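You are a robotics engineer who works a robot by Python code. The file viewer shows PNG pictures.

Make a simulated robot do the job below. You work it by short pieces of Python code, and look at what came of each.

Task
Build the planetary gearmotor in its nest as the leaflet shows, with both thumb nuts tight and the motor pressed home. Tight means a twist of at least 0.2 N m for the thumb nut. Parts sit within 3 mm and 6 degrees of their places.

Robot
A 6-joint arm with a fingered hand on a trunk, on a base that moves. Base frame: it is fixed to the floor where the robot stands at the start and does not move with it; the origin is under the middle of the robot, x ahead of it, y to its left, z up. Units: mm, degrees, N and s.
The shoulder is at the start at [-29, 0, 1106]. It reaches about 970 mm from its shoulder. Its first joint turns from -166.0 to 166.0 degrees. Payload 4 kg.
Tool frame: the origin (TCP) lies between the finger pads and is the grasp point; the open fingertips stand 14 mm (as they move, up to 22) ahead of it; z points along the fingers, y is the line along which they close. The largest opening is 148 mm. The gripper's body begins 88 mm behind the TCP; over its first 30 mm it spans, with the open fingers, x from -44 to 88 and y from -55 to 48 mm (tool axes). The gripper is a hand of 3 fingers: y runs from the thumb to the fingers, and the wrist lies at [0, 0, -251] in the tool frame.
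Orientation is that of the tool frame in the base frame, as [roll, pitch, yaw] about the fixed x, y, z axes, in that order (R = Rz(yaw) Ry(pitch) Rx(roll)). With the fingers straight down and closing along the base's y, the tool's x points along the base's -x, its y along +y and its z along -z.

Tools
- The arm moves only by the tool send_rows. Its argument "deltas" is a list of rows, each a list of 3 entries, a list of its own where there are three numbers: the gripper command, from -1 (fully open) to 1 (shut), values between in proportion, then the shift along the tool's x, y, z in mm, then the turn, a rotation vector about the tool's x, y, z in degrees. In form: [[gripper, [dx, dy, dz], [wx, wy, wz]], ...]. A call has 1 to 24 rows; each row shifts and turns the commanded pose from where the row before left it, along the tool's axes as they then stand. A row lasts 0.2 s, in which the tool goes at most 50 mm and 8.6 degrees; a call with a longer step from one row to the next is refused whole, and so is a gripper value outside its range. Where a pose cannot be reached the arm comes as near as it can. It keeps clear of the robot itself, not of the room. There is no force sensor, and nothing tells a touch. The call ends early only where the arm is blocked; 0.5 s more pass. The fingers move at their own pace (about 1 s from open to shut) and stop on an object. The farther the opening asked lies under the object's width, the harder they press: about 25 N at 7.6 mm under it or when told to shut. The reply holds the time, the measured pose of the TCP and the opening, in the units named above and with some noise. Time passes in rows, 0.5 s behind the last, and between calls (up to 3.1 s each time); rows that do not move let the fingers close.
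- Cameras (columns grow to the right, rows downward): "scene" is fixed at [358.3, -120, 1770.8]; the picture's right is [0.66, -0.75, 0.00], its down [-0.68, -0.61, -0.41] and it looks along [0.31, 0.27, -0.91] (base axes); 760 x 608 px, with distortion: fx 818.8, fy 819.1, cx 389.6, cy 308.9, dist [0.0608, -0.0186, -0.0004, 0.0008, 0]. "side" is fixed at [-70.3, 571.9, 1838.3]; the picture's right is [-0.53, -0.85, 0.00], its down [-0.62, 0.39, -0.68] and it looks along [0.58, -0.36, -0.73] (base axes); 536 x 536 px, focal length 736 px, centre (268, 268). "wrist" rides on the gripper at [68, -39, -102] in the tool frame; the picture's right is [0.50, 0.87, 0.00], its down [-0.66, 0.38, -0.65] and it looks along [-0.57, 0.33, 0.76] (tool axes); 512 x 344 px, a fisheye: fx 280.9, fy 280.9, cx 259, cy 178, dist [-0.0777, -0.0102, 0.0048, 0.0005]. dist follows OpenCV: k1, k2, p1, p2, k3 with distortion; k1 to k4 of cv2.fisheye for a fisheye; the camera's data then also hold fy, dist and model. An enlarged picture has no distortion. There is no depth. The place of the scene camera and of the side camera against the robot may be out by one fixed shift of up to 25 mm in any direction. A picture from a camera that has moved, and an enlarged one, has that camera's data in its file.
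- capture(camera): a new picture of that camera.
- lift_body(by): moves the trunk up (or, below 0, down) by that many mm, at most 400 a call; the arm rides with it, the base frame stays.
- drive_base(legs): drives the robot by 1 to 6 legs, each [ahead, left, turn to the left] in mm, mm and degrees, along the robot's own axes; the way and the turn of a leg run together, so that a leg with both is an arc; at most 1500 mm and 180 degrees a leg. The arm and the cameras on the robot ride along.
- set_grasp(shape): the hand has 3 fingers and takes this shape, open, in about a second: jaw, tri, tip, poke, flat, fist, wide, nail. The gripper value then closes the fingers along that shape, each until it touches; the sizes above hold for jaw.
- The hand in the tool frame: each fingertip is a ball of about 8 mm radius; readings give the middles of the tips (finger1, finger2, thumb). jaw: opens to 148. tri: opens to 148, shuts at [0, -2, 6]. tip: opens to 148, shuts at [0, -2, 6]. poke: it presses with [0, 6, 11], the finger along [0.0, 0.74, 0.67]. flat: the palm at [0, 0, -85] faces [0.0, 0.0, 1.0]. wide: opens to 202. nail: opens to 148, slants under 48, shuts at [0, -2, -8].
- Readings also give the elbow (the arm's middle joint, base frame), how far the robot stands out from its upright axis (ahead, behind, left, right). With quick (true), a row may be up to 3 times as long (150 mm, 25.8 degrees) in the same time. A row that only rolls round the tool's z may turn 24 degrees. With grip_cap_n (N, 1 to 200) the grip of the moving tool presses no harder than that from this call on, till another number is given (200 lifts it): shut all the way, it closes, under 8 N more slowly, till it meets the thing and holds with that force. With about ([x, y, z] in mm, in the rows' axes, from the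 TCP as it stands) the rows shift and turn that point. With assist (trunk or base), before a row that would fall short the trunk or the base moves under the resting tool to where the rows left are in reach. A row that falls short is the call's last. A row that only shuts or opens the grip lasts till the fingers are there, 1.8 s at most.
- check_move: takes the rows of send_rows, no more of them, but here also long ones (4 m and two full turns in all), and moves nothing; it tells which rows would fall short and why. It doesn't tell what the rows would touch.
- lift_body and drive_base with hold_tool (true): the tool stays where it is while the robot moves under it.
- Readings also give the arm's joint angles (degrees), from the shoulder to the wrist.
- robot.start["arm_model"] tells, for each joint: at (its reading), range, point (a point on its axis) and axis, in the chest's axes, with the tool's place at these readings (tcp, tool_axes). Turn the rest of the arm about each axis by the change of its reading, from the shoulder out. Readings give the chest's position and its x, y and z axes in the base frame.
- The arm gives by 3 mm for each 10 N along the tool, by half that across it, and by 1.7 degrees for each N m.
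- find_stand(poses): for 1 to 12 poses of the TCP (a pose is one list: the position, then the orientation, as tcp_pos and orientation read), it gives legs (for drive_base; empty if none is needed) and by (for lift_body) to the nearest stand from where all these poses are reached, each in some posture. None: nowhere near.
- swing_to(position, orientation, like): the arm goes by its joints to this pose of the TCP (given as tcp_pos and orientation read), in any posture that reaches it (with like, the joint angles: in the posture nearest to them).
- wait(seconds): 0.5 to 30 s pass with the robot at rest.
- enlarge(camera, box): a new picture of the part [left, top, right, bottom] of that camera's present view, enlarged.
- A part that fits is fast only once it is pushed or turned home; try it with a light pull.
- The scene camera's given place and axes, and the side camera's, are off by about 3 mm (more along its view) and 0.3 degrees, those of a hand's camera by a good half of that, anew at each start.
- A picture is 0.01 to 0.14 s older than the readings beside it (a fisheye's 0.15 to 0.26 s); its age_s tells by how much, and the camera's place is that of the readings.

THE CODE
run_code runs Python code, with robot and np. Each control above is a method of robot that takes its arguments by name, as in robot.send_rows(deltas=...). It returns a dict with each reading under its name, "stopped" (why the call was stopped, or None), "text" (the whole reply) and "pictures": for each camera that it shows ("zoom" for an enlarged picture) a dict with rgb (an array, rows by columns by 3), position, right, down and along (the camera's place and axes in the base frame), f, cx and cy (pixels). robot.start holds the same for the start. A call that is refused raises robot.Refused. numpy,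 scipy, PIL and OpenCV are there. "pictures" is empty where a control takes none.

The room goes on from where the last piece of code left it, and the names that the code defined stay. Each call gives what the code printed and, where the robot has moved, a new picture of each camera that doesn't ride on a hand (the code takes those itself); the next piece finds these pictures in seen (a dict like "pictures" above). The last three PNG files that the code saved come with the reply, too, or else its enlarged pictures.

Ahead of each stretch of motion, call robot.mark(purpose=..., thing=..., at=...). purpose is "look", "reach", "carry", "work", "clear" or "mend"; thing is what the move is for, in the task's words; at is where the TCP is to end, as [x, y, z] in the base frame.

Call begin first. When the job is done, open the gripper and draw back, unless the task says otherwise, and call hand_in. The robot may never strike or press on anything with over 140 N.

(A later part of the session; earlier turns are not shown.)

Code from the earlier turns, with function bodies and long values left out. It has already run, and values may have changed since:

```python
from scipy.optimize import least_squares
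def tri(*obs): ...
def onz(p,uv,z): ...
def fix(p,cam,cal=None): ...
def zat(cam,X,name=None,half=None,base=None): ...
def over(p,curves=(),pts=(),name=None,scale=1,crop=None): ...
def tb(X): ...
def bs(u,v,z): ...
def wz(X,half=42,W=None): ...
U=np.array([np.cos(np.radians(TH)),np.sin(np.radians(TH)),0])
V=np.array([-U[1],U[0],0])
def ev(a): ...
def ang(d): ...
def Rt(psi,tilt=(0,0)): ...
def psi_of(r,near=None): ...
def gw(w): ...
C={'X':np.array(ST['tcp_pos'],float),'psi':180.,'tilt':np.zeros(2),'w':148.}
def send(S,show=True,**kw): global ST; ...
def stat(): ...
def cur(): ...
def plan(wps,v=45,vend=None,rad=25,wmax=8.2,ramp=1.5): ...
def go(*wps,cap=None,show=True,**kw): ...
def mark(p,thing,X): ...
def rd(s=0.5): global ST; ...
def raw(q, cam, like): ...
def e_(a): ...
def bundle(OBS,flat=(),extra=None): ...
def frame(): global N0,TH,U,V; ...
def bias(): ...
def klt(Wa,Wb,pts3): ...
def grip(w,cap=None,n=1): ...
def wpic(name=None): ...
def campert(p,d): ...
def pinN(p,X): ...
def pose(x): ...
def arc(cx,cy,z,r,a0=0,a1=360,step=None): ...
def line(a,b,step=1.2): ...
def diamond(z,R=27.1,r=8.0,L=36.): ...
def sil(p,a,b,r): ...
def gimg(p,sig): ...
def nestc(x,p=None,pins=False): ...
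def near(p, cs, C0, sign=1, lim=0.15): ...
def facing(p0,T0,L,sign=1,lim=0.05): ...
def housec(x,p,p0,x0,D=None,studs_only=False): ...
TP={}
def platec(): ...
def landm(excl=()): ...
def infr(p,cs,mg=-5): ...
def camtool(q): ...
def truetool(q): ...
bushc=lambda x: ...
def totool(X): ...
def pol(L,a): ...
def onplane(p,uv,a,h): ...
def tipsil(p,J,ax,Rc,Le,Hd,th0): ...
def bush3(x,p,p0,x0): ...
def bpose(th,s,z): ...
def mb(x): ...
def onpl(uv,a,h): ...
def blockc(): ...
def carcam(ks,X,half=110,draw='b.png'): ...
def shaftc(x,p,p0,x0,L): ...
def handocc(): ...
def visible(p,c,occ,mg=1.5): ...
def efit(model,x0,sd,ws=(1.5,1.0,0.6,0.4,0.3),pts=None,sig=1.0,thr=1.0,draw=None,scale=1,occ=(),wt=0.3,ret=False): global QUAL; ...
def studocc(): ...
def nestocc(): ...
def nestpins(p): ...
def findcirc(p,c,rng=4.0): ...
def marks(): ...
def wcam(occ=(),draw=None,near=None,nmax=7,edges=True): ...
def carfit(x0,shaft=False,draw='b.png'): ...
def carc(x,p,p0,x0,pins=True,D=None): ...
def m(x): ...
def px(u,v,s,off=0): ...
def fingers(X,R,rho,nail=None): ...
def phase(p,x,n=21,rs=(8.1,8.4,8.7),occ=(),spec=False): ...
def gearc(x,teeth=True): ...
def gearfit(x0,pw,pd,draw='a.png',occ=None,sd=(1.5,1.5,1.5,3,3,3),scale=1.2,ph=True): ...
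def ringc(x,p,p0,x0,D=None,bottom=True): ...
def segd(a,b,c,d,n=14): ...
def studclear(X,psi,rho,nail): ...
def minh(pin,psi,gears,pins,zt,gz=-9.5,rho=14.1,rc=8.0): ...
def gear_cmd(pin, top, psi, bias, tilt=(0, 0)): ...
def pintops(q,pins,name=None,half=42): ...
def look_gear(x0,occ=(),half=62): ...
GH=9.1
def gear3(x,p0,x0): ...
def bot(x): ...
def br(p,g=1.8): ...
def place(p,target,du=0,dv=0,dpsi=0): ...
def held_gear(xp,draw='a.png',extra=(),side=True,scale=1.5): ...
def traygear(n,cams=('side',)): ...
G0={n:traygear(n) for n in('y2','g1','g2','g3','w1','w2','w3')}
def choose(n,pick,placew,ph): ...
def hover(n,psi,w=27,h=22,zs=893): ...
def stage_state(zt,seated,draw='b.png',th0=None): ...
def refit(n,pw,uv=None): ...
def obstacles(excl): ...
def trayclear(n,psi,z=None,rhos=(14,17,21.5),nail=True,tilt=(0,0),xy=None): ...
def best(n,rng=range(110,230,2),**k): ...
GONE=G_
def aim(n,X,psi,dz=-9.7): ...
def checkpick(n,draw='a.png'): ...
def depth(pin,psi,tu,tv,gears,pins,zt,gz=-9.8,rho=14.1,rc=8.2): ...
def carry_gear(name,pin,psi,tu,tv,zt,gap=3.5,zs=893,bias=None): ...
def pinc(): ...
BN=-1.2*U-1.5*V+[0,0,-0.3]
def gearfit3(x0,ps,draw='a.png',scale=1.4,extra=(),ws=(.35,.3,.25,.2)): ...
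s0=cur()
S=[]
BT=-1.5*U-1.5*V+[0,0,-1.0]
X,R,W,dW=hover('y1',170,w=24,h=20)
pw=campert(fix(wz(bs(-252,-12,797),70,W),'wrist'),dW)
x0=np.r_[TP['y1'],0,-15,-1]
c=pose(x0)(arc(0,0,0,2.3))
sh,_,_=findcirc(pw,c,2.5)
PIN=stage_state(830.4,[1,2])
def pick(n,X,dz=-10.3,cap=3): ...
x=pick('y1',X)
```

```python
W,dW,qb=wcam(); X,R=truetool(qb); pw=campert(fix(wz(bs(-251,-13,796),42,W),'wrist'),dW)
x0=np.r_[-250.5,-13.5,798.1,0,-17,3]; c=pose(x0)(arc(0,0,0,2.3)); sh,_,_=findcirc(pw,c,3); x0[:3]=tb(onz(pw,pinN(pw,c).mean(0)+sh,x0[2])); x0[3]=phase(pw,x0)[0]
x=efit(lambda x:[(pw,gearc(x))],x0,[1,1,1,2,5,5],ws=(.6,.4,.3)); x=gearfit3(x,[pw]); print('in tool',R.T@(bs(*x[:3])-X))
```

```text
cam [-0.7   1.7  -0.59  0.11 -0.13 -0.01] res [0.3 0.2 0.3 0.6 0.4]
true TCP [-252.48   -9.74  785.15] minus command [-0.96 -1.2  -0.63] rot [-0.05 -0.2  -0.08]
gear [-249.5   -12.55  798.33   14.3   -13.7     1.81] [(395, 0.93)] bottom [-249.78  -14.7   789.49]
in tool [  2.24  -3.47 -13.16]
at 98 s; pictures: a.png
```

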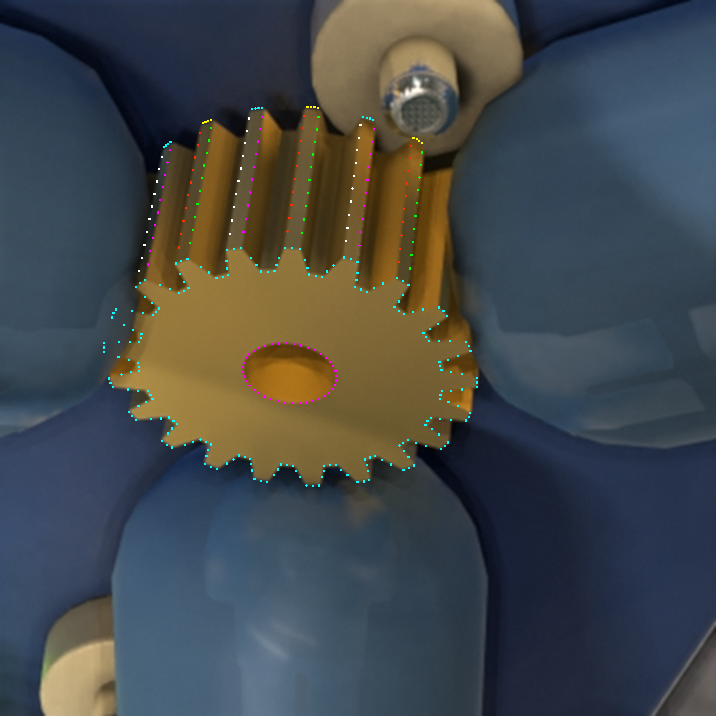

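```python
mark('work','yellow planet gear',C['X'])
s0=cur(); d=4.5*ev(112); S=[]
for f,w_ in[(.35,0),(.8,0),(1,0),(1,0),(0.9,21),(0.3,24),(0,24),(0,24)]:
    s=s0.copy(); s[:3]+=f*d; s[6]=w_; S.append(s)
send(S); rd(0.5)
W,dW,qb=wcam(); X,R=truetool(qb); pw=campert(fix(wz(bs(-251,-10,796),50,W),'wrist'),dW)
G0['y1']=np.array([-251.3,-9.5,796.55,0]); x,q=refit('y1',pw); over(pw,gearc(x),name='a.png'); print('in tool',R.T@(bs(*x[:3])-X))
```

```text
t=100.6 tb=[-250.04  -10.22  785.8 ] psi=170.0 err(uvz)=[ 1.49 -1.67  0.01] rot=[-0.05 -0.3  -0.02] w=24.0 q6=-50.6 tips=[[16.9, 10.7, -8.2], [-16.2, 9.9, -7.7], [-0.3, -19.9, -8.2]]
t=101.1 tb=[-250.1    -9.94  786.  ] psi=170.0 err(uvz)=[ 1.42 -1.4   0.21] rot=[-0.15 -0.28 -0.02] w=24.0 q6=-50.7 tips=[[16.9, 10.7, -8.2], [-16.2, 9.9, -7.7], [-0.3, -19.9, -8.2]]
cam [-0.51  1.57 -0.3   0.11 -0.01  0.06] res [0.3 0.1 0.3]
true TCP [-252.6    -9.87  785.27] minus command [-1.08 -1.32 -0.52] rot [-0.13 -0.15  0.01]
y1 [-250.54  -11.07  796.6    13.28] [(251, 0.74)] moved [ 0.76 -1.57]
in tool [  0.85  -2.27 -11.33]
at 101 s; pictures: scene, side, a.png
```

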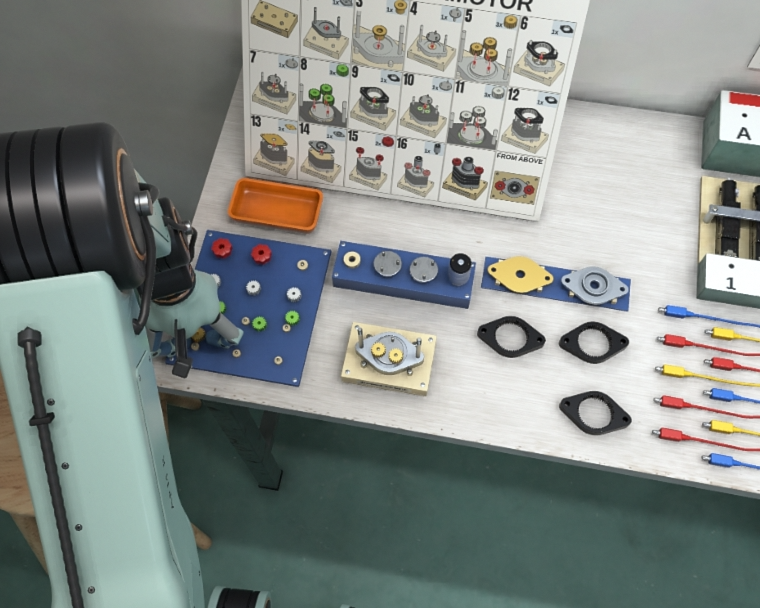

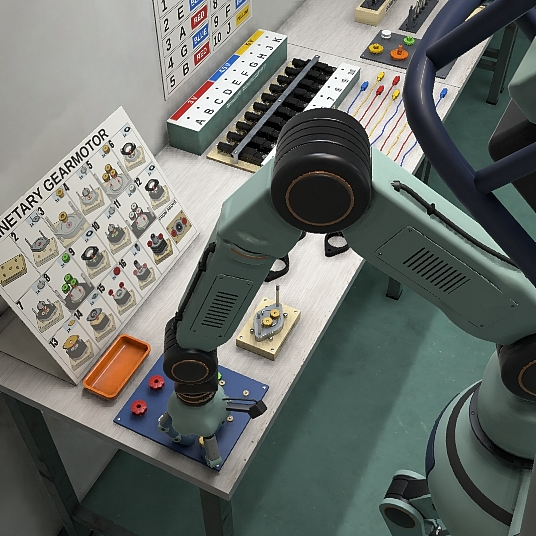

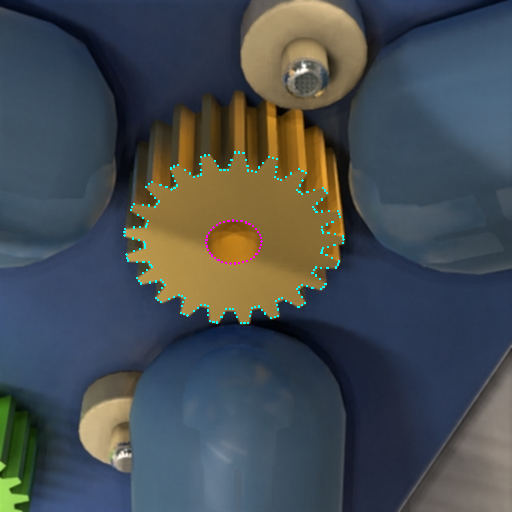

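```python
G0['y1']=x; go({'X':C['X']+1.3*ev(305)+[0,0,0.6],'v':3},show=False); grip(0,cap=3.5); rd(0.5)
x,ps=held_gear(np.r_[x[:4],0,0],scale=1.2,draw='b.png')
for psi in(191,195,199,203,208): print(psi,[((tu,tv),depth(PIN[0],psi,tu,tv,PIN[1:],[],830.5,gz=-10.6)) for tu,tv in[(0,0),(-6,1),(-8,1.4),(-10,1.8)]])
```

```text
t=102.9 tb=[-251.44  -10.42  785.6 ] psi=170.0 err(uvz)=[-0.67 -0.81 -0.79] rot=[-0.15 -0.28 -0.02] w=14.1 q6=-50.6 tips=[[11.8, 6.5, -9.1], [-14.1, 7.0, -9.5], [-0.1, -15.1, -7.8]]
t=103.4 tb=[-251.44  -10.42  785.7 ] psi=170.0 err(uvz)=[-0.67 -0.81 -0.69] rot=[-0.15 -0.28 -0.02] w=14.0 q6=-50.6 tips=[[12.3, 7.3, -7.7], [-14.1, 7.0, -9.5], [-0.1, -15.1, -7.8]]
cam [ 0.37  1.08 -1.59  0.05  0.01 -0.1 ] res [0.1 0.2 0.4 0.2]
true TCP [-252.57  -10.68  785.6 ] minus command [-1.8  -1.07 -0.79] rot [-0.09 -0.22 -0.08]
gear [-251.47   -9.35  797.69   13.31    0.62    0.05] [(395, 0.77)] bottom [-251.48   -9.25  788.59]
in tool [ -1.49  -0.9  -12.09]
191 [((0, 0), (np.float64(-1.0), np.float64(6.8))), ((-6, 1), (np.float64(0.25), np.float64(7.6))), ((-8, 1.4), (np.float64(0.75), np.float64(7.8))), ((-10, 1.8), (np.float64(1.5), np.float64(8.0)))]
195 [((0, 0), (np.float64(-1.0), np.float64(8.9))), ((-6, 1), (np.float64(0.5), np.float64(9.7))), ((-8, 1.4), (np.float64(1.25), np.float64(9.9))), ((-10, 1.8), (np.float64(1.75), np.float64(10.1)))]
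199 [((0, 0), (np.float64(-0.75), np.float64(10.9))), ((-6, 1), (np.float64(1.0), np.float64(11.6))), ((-8, 1.4), (np.float64(1.5), np.float64(11.8))), ((-10, 1.8), (np.float64(2.25), np.float64(12.0)))]
203 [((0, 0), (np.float64(-1.0), np.float64(12.9))), ((-6, 1), (np.float64(0.75), np.float64(13.5))), ((-8, 1.4), (np.float64(1.25), np.float64(13.6))), ((-10, 1.8), (np.float64(1.75), np.float64(13.8)))]
208 [((0, 0), (np.float64(-1.0), np.float64(15.1))), ((-6, 1), (np.float64(0.25), np.float64(15.6))), ((-8, 1.4), (np.float64(0.75), np.float64(15.8))), ((-10, 1.8), (np.float64(1.5), np.float64(15.9)))]
at 103 s; pictures: scene, side, b.png
```

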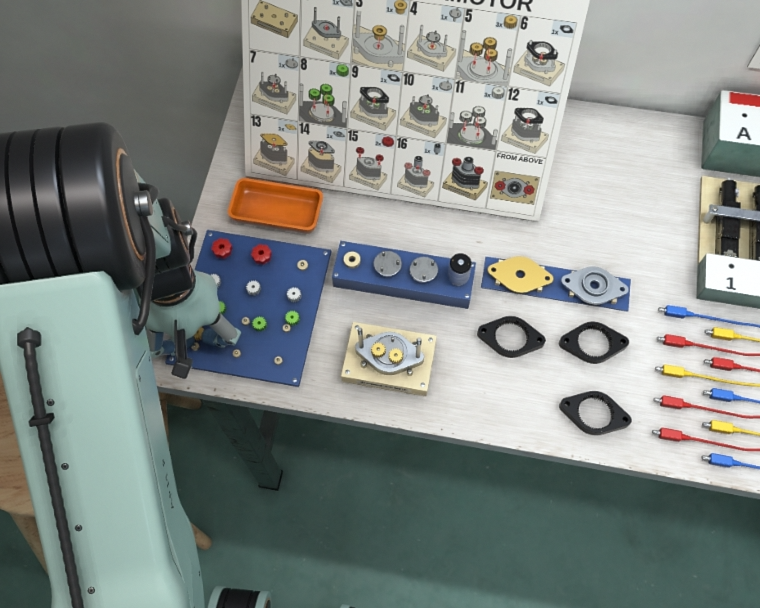

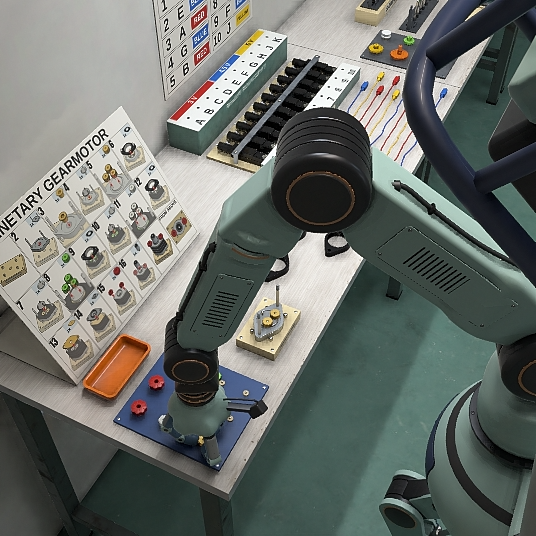

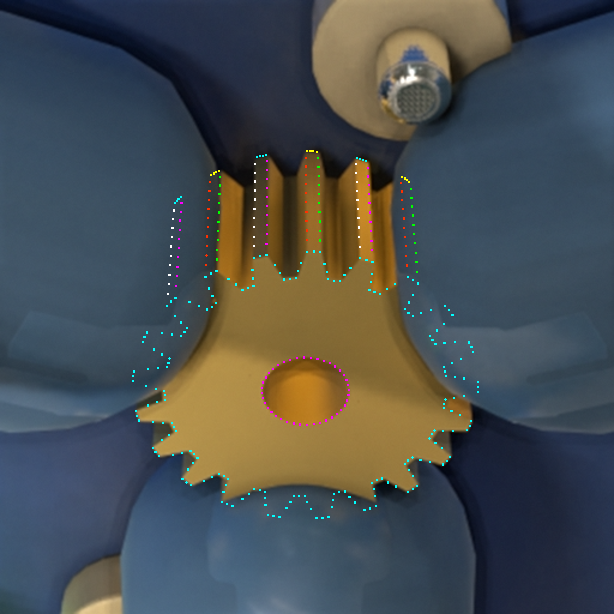

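```python
def carry_gear(name,pin,psi,tu,tv,zt,gz,gap=3.5,zs=893,bias=None):
    t=(tu*U+tv*V)[:2]; R=Rt(psi,t); bias=BN if bias is None else bias
    tg=bs(pin[0],pin[1],zt+gap)-R@np.array([-1.3,-1.1,gz+9.1])-bias
    mark('carry',name,tg-[0,0,6])
    go({'dz':10,'v':8,'r':3},{'z':zs,'v':30,'r':45},{'X':np.r_[tg[:2]-R[:2,2]*12,zs],'psi':psi,'tilt':t,'v':35,'r':10},{'X':tg,'v':16},show=False); rd(0.6)
    top=tb(bs(pin[0],pin[1],zt+gap)-R[:,2]*9.1)
    return held_gear(np.r_[top,0,tu,tv],extra=pinc(),gz=gz)
def held_gear(xp,draw='a.png',extra=(),side=True,scale=1.5,gz=None):
    W,dW,qb=wcam(occ=[('disc',bs(*xp[:3]),9.5)]); X,R=truetool(qb); x0=np.array(xp,float)
    if gz is not None: x0[:3]=tb(X+R@np.array([-1.3,-1.1,gz]))
    pw=campert(fix(wz(bs(*x0[:3])-[0,0,3],38,W),'wrist'),dW); ps=[pw]
    O=[(t[0],t[1],t[2],t[3]-2.5) if t[0]=='cap' else t for t in handocc()]+studocc()
    c=pose(x0)(arc(0,0,0,2.3)); uv=pinN(pw,c).mean(0)+findcirc(pw,c,3.5)[0]
    x0[:3]=least_squares(lambda y:np.r_[(pinN(pw,bs(*y)[None])[0]-uv)/2,(y-x0[:3])/[.7,.7,1.5]],x0[:3]).x
    if side:
        pd=fix(zat('side',bs(*x0[:3])-[0,0,4],half=18),'side'); c=pose(x0)(arc(0,0,0,2.3))
        if visible(pd,c,handocc()+studocc(),-1).mean()>0.9:
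            ps.append(pd); uv2=pinN(pd,c).mean(0)+findcirc(pd,c,1.5)[0]; x0[:3]=tb(tri((pw,uv),(pd,uv2))[0])
    best=None
    for ph in np.arange(0,17,3.43):
        x0[3]=ph; x=efit(lambda x:[(pw,gearc(x))],x0,(.5,.5,.5,3,4,4),ws=(.4,.3),occ=O)
        if best is None or QUAL[0][1]>best[0]: best=(QUAL[0][1],x)
    x=gearfit3(best[1],ps,draw=draw,scale=scale,extra=extra,ws=(.5,.4,.3,.25,.2)); print('in tool',R.T@(bs(*x[:3])-X))
    return x,ps
BN=-0.6*U-1.3*V+[0,0,-0.3]
x,ps=carry_gear('yellow planet gear',PIN[0],202.8,-9.8,1.7,830.4,-12.1,gap=4); print(PIN[0])
```

```text
t=107.9 tb=[  0.3   11.34 831.6 ] psi=202.4 err(uvz)=[-1.45 -1.84 -0.44] rot=[ 0.18 -0.25  0.03] w=14.0 q6=-125.5 tips=[[12.3, 7.3, -7.7], [-14.1, 7.0, -9.5], [-0.1, -15.1, -7.8]]
cam [-0.5  -0.76 -1.47 -0.06  0.12 -0.11] res [0.1 0.1]
true TCP [  0.81  10.98 830.68] minus command [-0.94 -2.2  -1.35] rot [-0.03 -0.11 -0.13]
gear [  1.18  14.85 841.93  12.06  -9.41   1.95] [(395, 0.79), (338, 0.64)] bottom [  0.87  13.36 832.96]
in tool [ -1.73  -0.77 -11.75]
[  1.75  13.99 830.4 ]
at 108 s; pictures: scene, side, a.png
```

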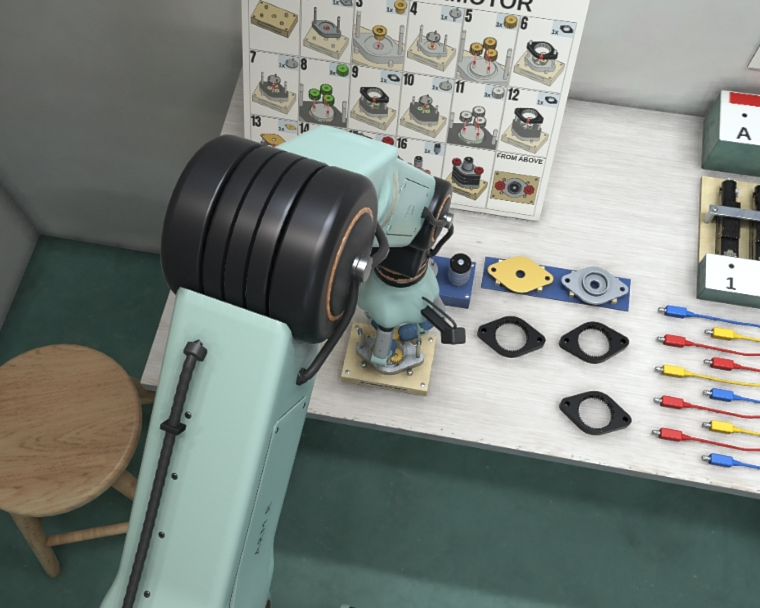

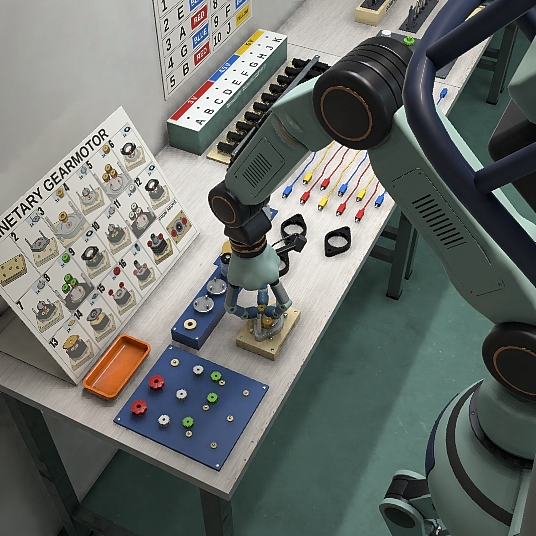

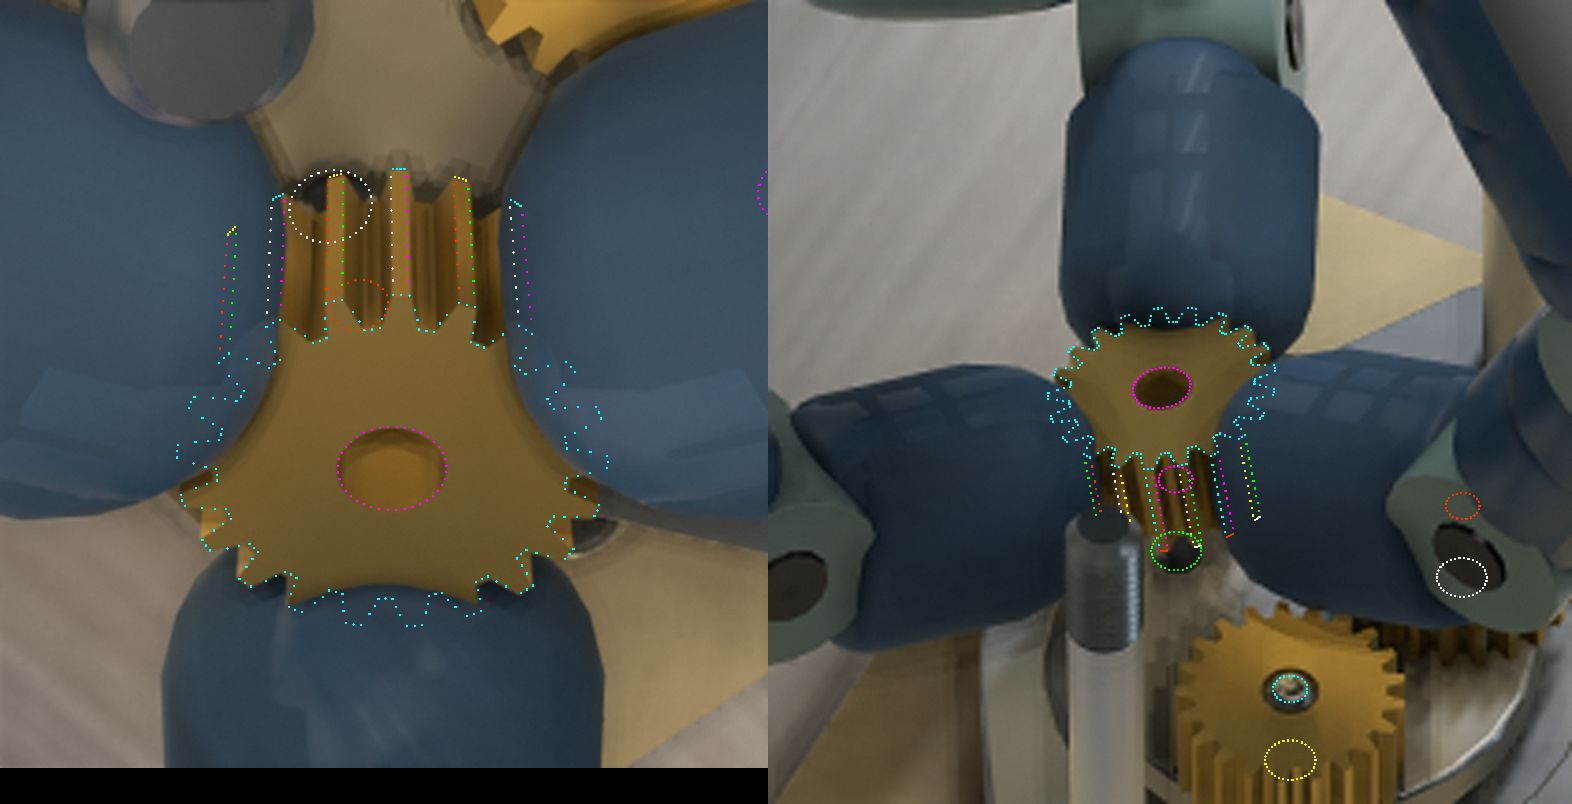

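```python
def insert(x,pin,depth,lead=0.07):
    b=tb(pose(x)([0,0,-GH])); t=(x[:2]-b[:2])/GH
    d=np.r_[pin[:2]-b[:2]-t*0.9,0]; s1=cur(); s1[:3]+=d[0]*U+d[1]*V; dz=b[2]-pin[2]+depth; n=int(np.ceil(dz/1.3))
    send([s1,s1]+[s1-np.r_[0,0,dz*(k+1)/n,0,0,0,0] for k in range(n)],show=False); rd(0.5)
    return held_gear(x+np.r_[d[:2],-dz,0,0,0],extra=pinc())
x,ps=insert(x,PIN[0],2.2)
```

```text
t=109.8 tb=[  2.77  11.36 827.6 ] psi=202.4 err(uvz)=[ 0.17 -2.29  0.32] rot=[ 0.18 -0.25  0.03] w=14.5 q6=-125.7 tips=[[12.0, 5.8, -9.2], [-13.0, 6.0, -9.1], [0.1, -14.9, -7.8]]
cam [-0.88 -0.08 -2.08 -0.02 -0.24 -0.14] res [0.4 1.2 0.3]
true TCP [  2.56  10.9  826.31] minus command [-0.04 -2.75 -0.97] rot [ 0.28 -0.31 -0.16]
gear [  3.54  14.94 838.48  11.54  -9.23   4.13] [(325, 0.76), (347, 0.61)] bottom [  2.88  13.48 829.53]
in tool [ -1.56  -1.37 -12.7 ]
at 110 s; pictures: scene, side, a.png
```

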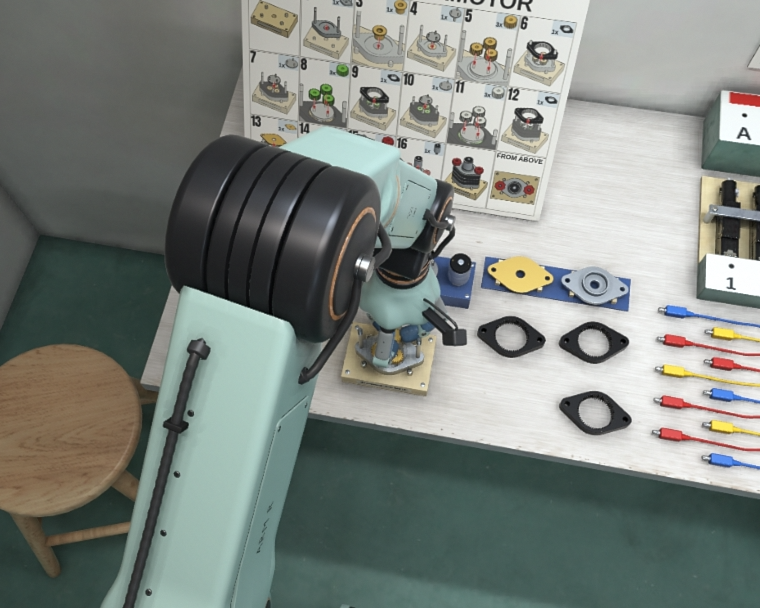

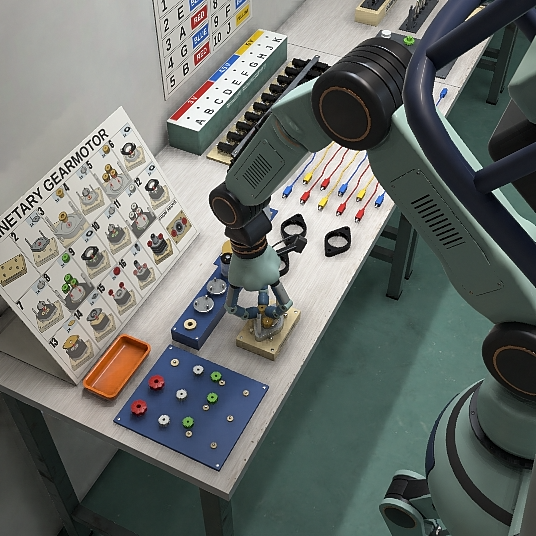

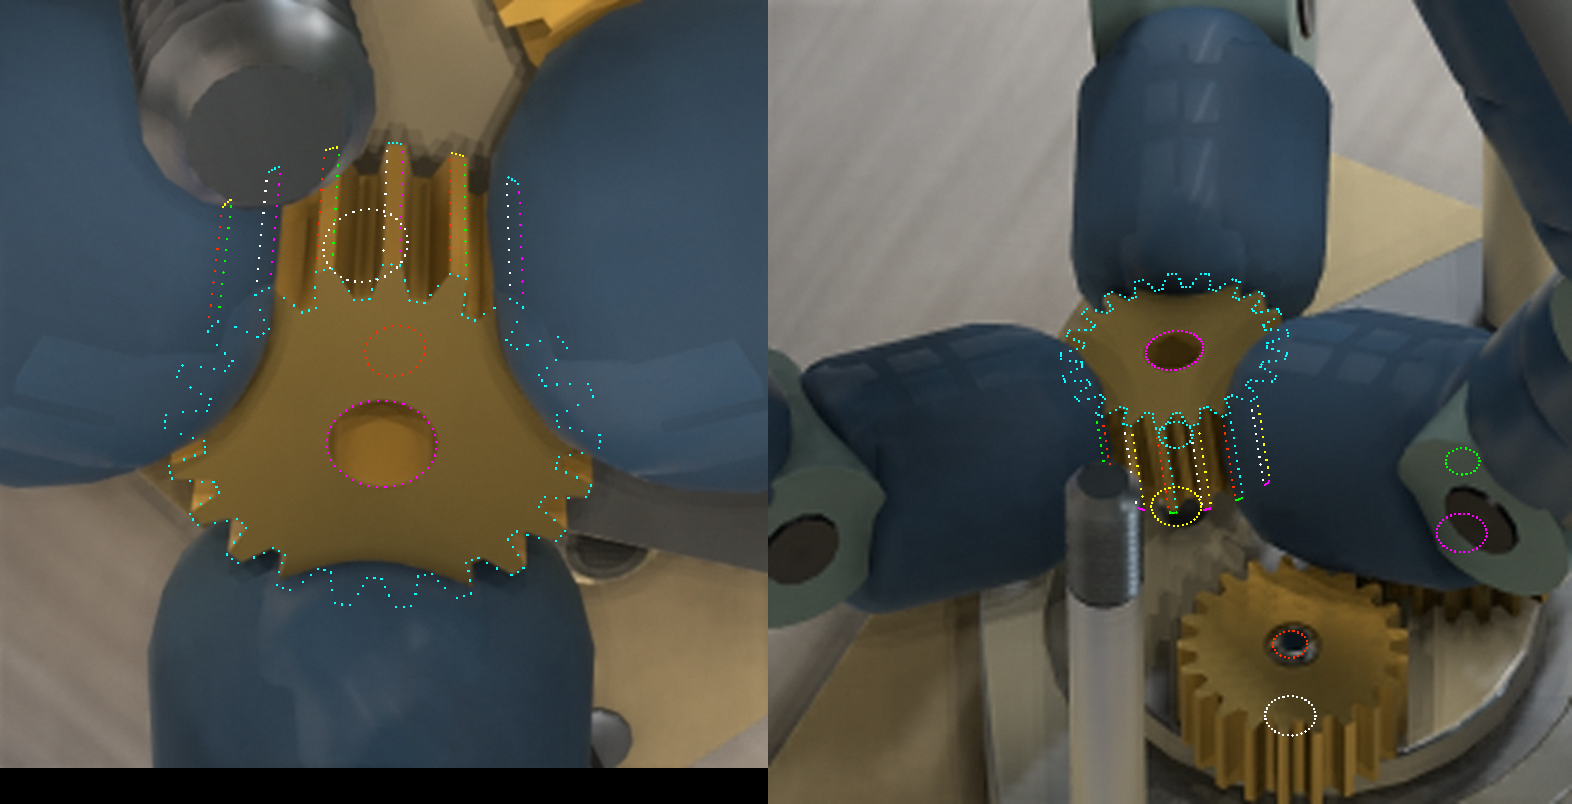

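```python
s1=cur(); s1[:3]+=-0.75*U+0.2*V+[0,0,1.2]
send([s1,s1],show=False); rd(0.5)
x,ps=held_gear(x+[-.75,.2,1,0,0,0],extra=pinc())
```

```text
t=110.8 tb=[  2.16  12.67 827.  ] psi=202.4 err(uvz)=[ 0.31 -1.19 -1.48] rot=[ 0.18 -0.25  0.03] w=14.6 q6=-125.6 tips=[[12.0, 5.8, -9.2], [-13.0, 6.0, -9.1], [0.1, -14.9, -7.8]]
cam [-2.43  0.01 -1.39 -0.01 -0.2  -0.23] res [0.4 1.2 0.3]
true TCP [  1.52  10.74 826.24] minus command [-0.32 -3.11 -2.24] rot [ 0.25 -0.34 -0.17]
gear [  2.53  14.74 838.42  11.68  -9.91   3.98] [(355, 0.75), (339, 0.62)] bottom [  1.9   13.17 829.48]
in tool [ -1.5   -1.39 -12.7 ]
at 111 s; pictures: scene, side, a.png
```

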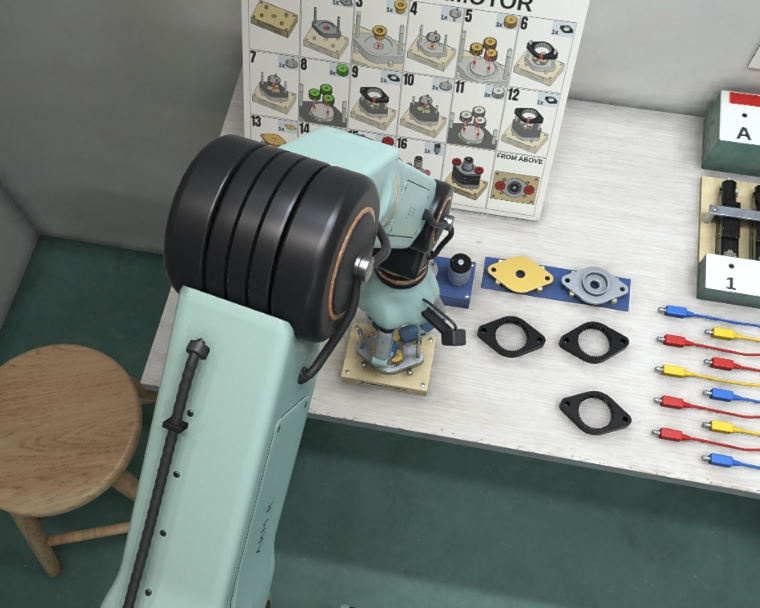

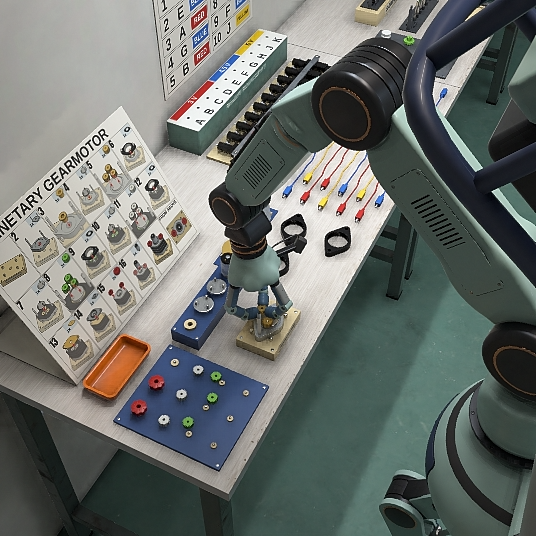

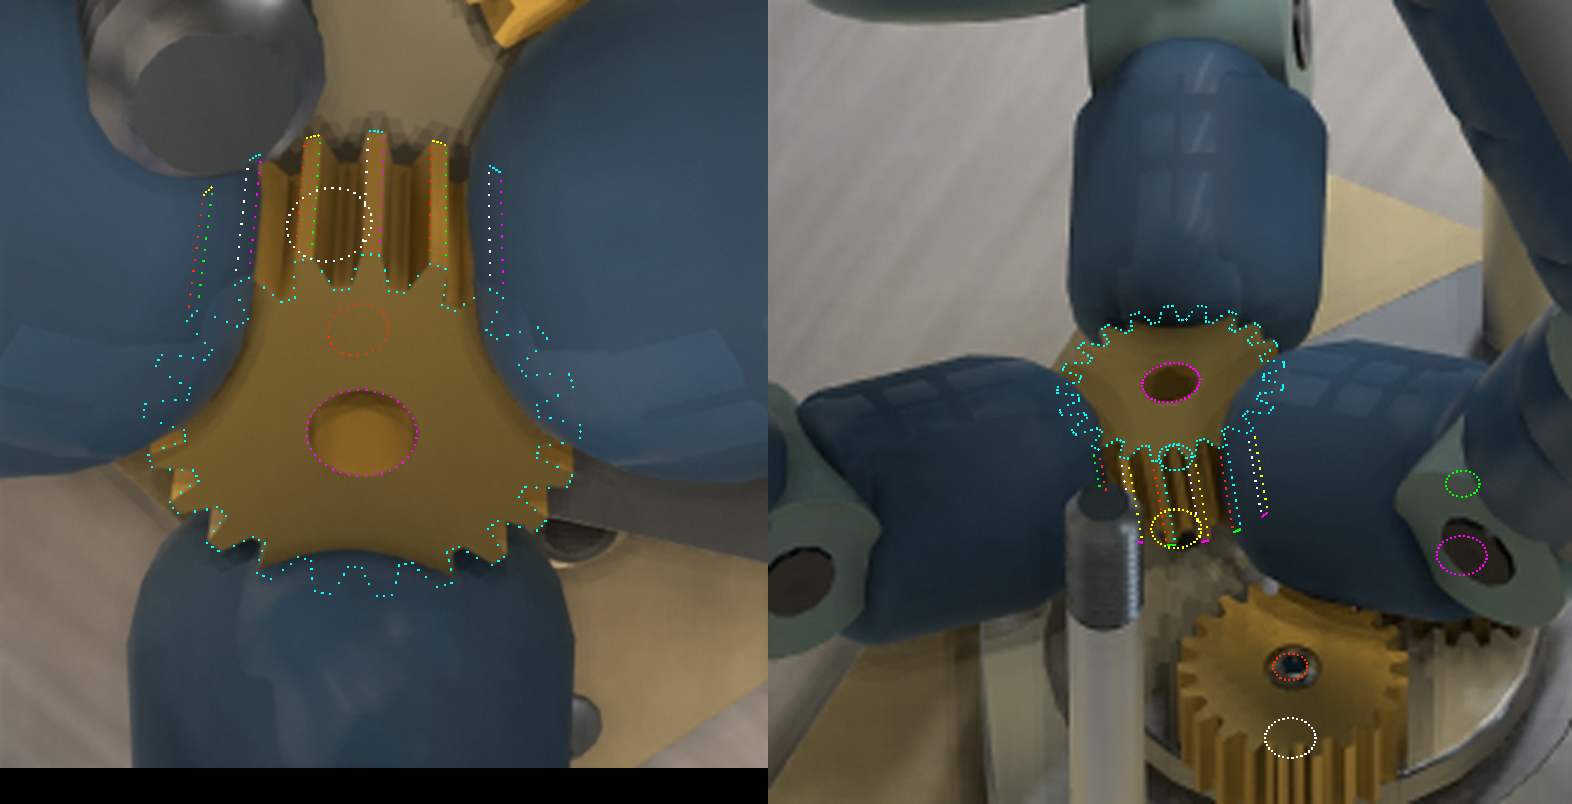

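```python
import inspect
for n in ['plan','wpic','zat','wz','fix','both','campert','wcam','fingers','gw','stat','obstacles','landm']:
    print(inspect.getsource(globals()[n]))
print(x,PIN,BN,BT)
x,ps=held_gear(x,extra=pinc())
```

```text
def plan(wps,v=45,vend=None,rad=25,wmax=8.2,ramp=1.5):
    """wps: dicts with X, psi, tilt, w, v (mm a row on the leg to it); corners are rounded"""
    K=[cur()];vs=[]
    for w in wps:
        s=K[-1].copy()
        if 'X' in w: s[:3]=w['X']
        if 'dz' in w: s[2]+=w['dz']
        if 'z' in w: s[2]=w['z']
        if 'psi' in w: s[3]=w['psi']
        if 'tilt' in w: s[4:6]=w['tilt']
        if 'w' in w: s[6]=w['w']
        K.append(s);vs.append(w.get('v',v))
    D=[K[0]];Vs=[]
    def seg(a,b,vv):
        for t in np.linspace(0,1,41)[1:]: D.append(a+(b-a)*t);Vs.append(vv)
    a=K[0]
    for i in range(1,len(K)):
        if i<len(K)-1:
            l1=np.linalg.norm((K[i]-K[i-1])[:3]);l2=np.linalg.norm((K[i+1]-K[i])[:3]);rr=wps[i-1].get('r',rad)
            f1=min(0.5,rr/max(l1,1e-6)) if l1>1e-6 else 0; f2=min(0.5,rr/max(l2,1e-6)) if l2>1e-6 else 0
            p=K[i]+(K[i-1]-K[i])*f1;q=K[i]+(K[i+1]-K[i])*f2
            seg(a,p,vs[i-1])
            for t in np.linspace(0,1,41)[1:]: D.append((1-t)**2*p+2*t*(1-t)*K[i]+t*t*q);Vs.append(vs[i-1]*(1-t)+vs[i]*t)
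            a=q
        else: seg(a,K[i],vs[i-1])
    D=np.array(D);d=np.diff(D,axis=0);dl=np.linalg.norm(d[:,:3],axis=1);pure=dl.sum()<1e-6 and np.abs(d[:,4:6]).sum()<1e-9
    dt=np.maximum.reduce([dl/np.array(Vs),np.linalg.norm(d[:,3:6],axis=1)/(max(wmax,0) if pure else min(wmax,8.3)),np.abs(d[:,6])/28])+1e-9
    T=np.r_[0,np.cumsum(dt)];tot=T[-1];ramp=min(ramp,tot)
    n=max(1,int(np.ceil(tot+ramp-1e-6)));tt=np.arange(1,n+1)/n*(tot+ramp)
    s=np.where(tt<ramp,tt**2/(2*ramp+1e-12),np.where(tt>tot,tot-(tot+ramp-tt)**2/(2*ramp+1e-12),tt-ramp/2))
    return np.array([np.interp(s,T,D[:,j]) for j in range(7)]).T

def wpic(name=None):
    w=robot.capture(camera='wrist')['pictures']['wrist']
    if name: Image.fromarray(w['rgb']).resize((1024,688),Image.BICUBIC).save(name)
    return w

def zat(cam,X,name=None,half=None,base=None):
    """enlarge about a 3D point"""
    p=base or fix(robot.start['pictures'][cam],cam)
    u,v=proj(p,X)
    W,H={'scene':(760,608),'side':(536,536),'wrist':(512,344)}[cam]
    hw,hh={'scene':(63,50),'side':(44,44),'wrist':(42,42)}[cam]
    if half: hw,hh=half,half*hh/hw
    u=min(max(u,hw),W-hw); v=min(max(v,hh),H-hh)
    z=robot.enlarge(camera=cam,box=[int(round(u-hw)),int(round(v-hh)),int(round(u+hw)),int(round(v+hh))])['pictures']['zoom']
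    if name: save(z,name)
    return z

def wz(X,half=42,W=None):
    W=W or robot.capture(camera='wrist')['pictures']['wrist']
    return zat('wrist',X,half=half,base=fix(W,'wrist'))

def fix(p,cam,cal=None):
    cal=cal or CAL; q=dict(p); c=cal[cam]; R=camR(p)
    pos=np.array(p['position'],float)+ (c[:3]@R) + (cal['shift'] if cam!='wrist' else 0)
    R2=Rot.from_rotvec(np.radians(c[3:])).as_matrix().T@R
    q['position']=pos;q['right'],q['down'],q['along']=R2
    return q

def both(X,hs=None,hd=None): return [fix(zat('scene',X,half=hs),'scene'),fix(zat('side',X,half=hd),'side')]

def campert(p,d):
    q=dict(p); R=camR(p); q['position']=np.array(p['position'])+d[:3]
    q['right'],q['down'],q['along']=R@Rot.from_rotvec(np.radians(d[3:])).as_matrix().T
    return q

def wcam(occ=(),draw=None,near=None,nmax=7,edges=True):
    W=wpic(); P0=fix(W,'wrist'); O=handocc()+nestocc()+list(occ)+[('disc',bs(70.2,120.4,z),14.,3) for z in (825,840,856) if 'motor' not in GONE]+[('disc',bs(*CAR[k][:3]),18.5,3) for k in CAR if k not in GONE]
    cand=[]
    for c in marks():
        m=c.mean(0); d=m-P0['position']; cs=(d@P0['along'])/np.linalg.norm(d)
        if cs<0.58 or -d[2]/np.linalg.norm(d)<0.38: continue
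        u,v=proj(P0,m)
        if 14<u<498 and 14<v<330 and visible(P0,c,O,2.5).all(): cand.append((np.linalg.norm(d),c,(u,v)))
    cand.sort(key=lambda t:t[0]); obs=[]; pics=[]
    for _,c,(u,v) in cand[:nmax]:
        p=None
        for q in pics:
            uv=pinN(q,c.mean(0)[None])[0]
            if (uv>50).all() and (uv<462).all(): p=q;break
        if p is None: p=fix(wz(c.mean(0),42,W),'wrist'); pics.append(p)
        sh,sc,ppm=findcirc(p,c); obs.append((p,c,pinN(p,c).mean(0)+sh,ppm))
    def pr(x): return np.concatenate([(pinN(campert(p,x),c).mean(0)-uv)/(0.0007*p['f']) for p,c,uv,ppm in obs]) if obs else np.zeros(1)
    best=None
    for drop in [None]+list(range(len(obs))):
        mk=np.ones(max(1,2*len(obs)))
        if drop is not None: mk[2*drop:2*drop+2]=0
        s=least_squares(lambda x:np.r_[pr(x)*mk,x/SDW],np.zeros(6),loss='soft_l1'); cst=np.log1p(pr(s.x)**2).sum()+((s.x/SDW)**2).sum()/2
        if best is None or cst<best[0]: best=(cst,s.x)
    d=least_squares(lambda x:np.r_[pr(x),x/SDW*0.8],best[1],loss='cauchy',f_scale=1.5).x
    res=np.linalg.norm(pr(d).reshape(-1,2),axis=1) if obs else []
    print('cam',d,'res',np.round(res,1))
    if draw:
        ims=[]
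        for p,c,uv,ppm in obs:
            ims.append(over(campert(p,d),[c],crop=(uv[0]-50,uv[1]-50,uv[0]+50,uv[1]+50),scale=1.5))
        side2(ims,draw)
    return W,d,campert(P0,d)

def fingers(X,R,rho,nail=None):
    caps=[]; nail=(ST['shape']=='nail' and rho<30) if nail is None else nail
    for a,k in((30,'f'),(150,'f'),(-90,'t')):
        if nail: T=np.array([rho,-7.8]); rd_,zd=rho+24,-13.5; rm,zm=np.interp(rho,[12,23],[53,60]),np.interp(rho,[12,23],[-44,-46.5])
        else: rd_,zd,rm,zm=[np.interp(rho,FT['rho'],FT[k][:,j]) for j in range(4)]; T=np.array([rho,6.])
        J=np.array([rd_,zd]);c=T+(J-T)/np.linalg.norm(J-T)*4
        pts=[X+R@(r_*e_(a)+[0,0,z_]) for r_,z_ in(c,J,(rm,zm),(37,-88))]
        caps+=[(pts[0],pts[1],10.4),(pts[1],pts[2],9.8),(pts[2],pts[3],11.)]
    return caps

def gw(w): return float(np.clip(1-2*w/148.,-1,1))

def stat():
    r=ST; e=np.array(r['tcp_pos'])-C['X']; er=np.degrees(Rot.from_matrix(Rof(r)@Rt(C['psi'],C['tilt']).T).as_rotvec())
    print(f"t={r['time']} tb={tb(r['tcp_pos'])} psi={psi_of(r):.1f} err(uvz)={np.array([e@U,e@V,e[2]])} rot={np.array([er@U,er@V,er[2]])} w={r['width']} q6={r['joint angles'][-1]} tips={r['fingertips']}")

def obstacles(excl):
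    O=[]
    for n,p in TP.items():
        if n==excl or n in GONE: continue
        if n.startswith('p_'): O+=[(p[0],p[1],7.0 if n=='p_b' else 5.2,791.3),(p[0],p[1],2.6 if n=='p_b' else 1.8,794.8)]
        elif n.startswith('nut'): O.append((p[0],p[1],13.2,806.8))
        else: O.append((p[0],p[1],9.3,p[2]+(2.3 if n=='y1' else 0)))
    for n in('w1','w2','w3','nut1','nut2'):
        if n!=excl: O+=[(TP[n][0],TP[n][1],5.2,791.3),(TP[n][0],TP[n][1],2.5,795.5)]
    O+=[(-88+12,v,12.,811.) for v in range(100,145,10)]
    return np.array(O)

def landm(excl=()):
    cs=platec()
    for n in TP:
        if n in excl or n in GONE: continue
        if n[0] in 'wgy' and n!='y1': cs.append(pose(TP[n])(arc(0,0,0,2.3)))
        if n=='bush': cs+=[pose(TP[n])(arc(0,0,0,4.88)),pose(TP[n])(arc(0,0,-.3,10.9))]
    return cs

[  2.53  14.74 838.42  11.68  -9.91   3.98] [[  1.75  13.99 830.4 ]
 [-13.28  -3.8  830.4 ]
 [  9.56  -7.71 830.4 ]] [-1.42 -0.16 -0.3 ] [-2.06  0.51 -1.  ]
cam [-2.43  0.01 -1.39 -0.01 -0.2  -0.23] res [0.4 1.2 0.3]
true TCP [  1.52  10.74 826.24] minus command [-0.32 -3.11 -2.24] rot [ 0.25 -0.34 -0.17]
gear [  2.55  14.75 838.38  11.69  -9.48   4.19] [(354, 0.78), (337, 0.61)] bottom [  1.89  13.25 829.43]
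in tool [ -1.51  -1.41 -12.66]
at 111 s; pictures: a.png
```

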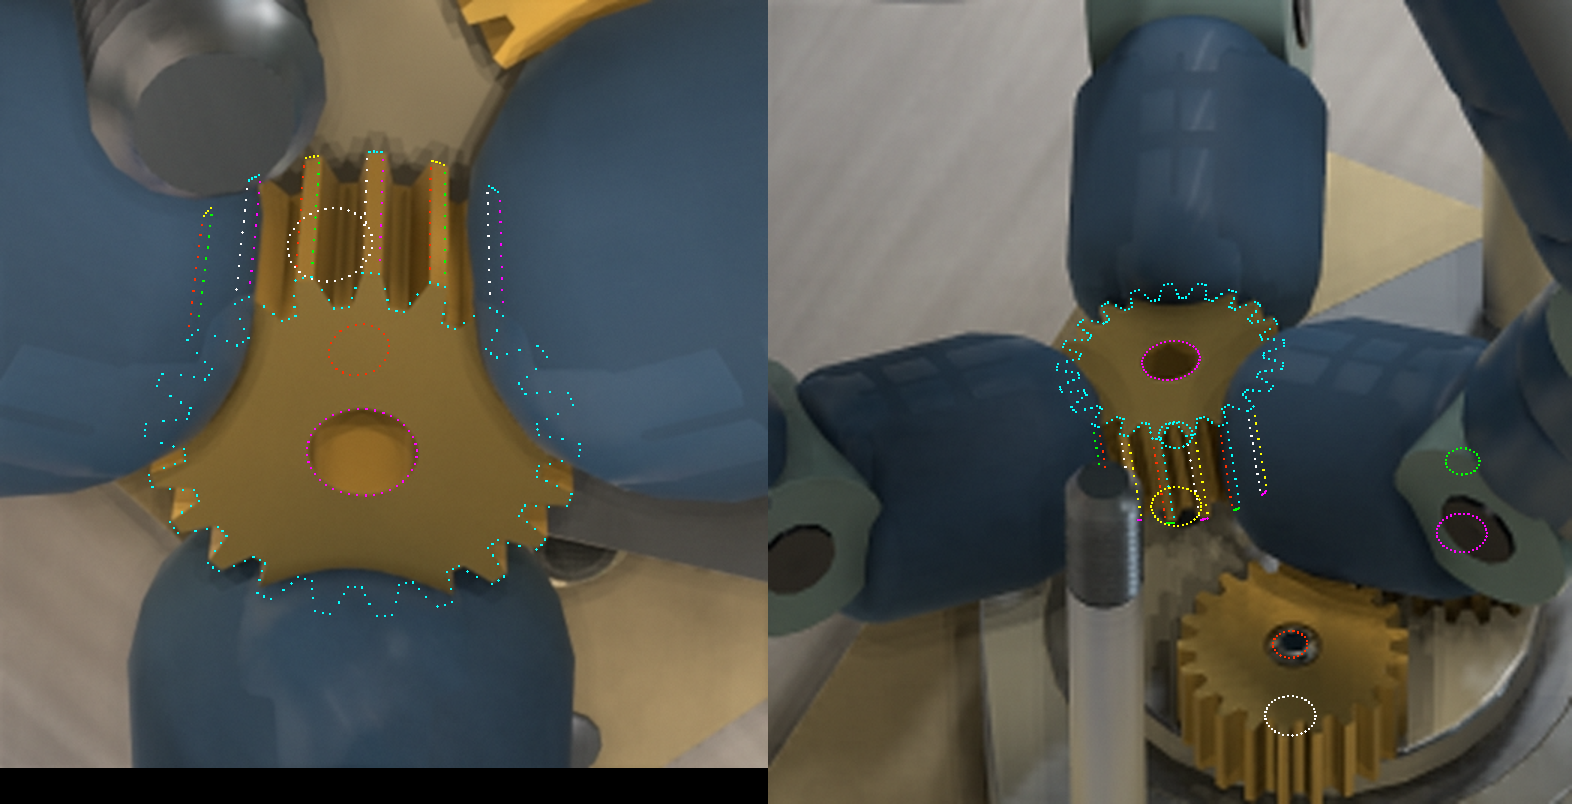

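```python
mark('carry','yellow planet gear',C['X']+[0,0,-2.6])
s=cur(); s1=s.copy(); s1[:3]+=0.2*V+[0,0,-1.3]; s2=s.copy(); s2[:3]+=0.2*V+[0,0,-2.6]
send([s1,s2]); rd(0.5)
x,ps=held_gear(x+np.r_[0,0,-1,0,0,0],extra=pinc())
```

```text
t=111.5 tb=[  1.16  13.15 825.5 ] psi=202.4 err(uvz)=[-0.68 -0.9  -0.38] rot=[ 0.18 -0.25  0.03] w=14.7 q6=-125.6 tips=[[12.0, 5.8, -9.2], [-13.0, 6.0, -9.1], [0.1, -14.9, -7.8]]
t=112.0 tb=[  1.25  13.1  825.3 ] psi=202.4 err(uvz)=[-0.6  -0.95 -0.58] rot=[ 0.18 -0.25  0.03] w=14.7 q6=-125.6 tips=[[12.0, 5.8, -9.2], [-13.0, 6.0, -9.1], [0.1, -14.9, -7.8]]
cam [-0.54 -0.66 -0.3  -0.03  0.09 -0.23] res [0.1 0.2]
true TCP [  1.56  11.37 825.31] minus command [-0.29 -2.68 -0.57] rot [ 0.02 -0.16 -0.16]
gear [  2.42  15.43 837.22  11.96 -10.63   4.29] [(335, 0.79), (319, 0.61)] bottom [  1.74  13.75 828.31]
in tool [ -1.62  -1.25 -12.45]
at 112 s; pictures: scene, side, a.png
```

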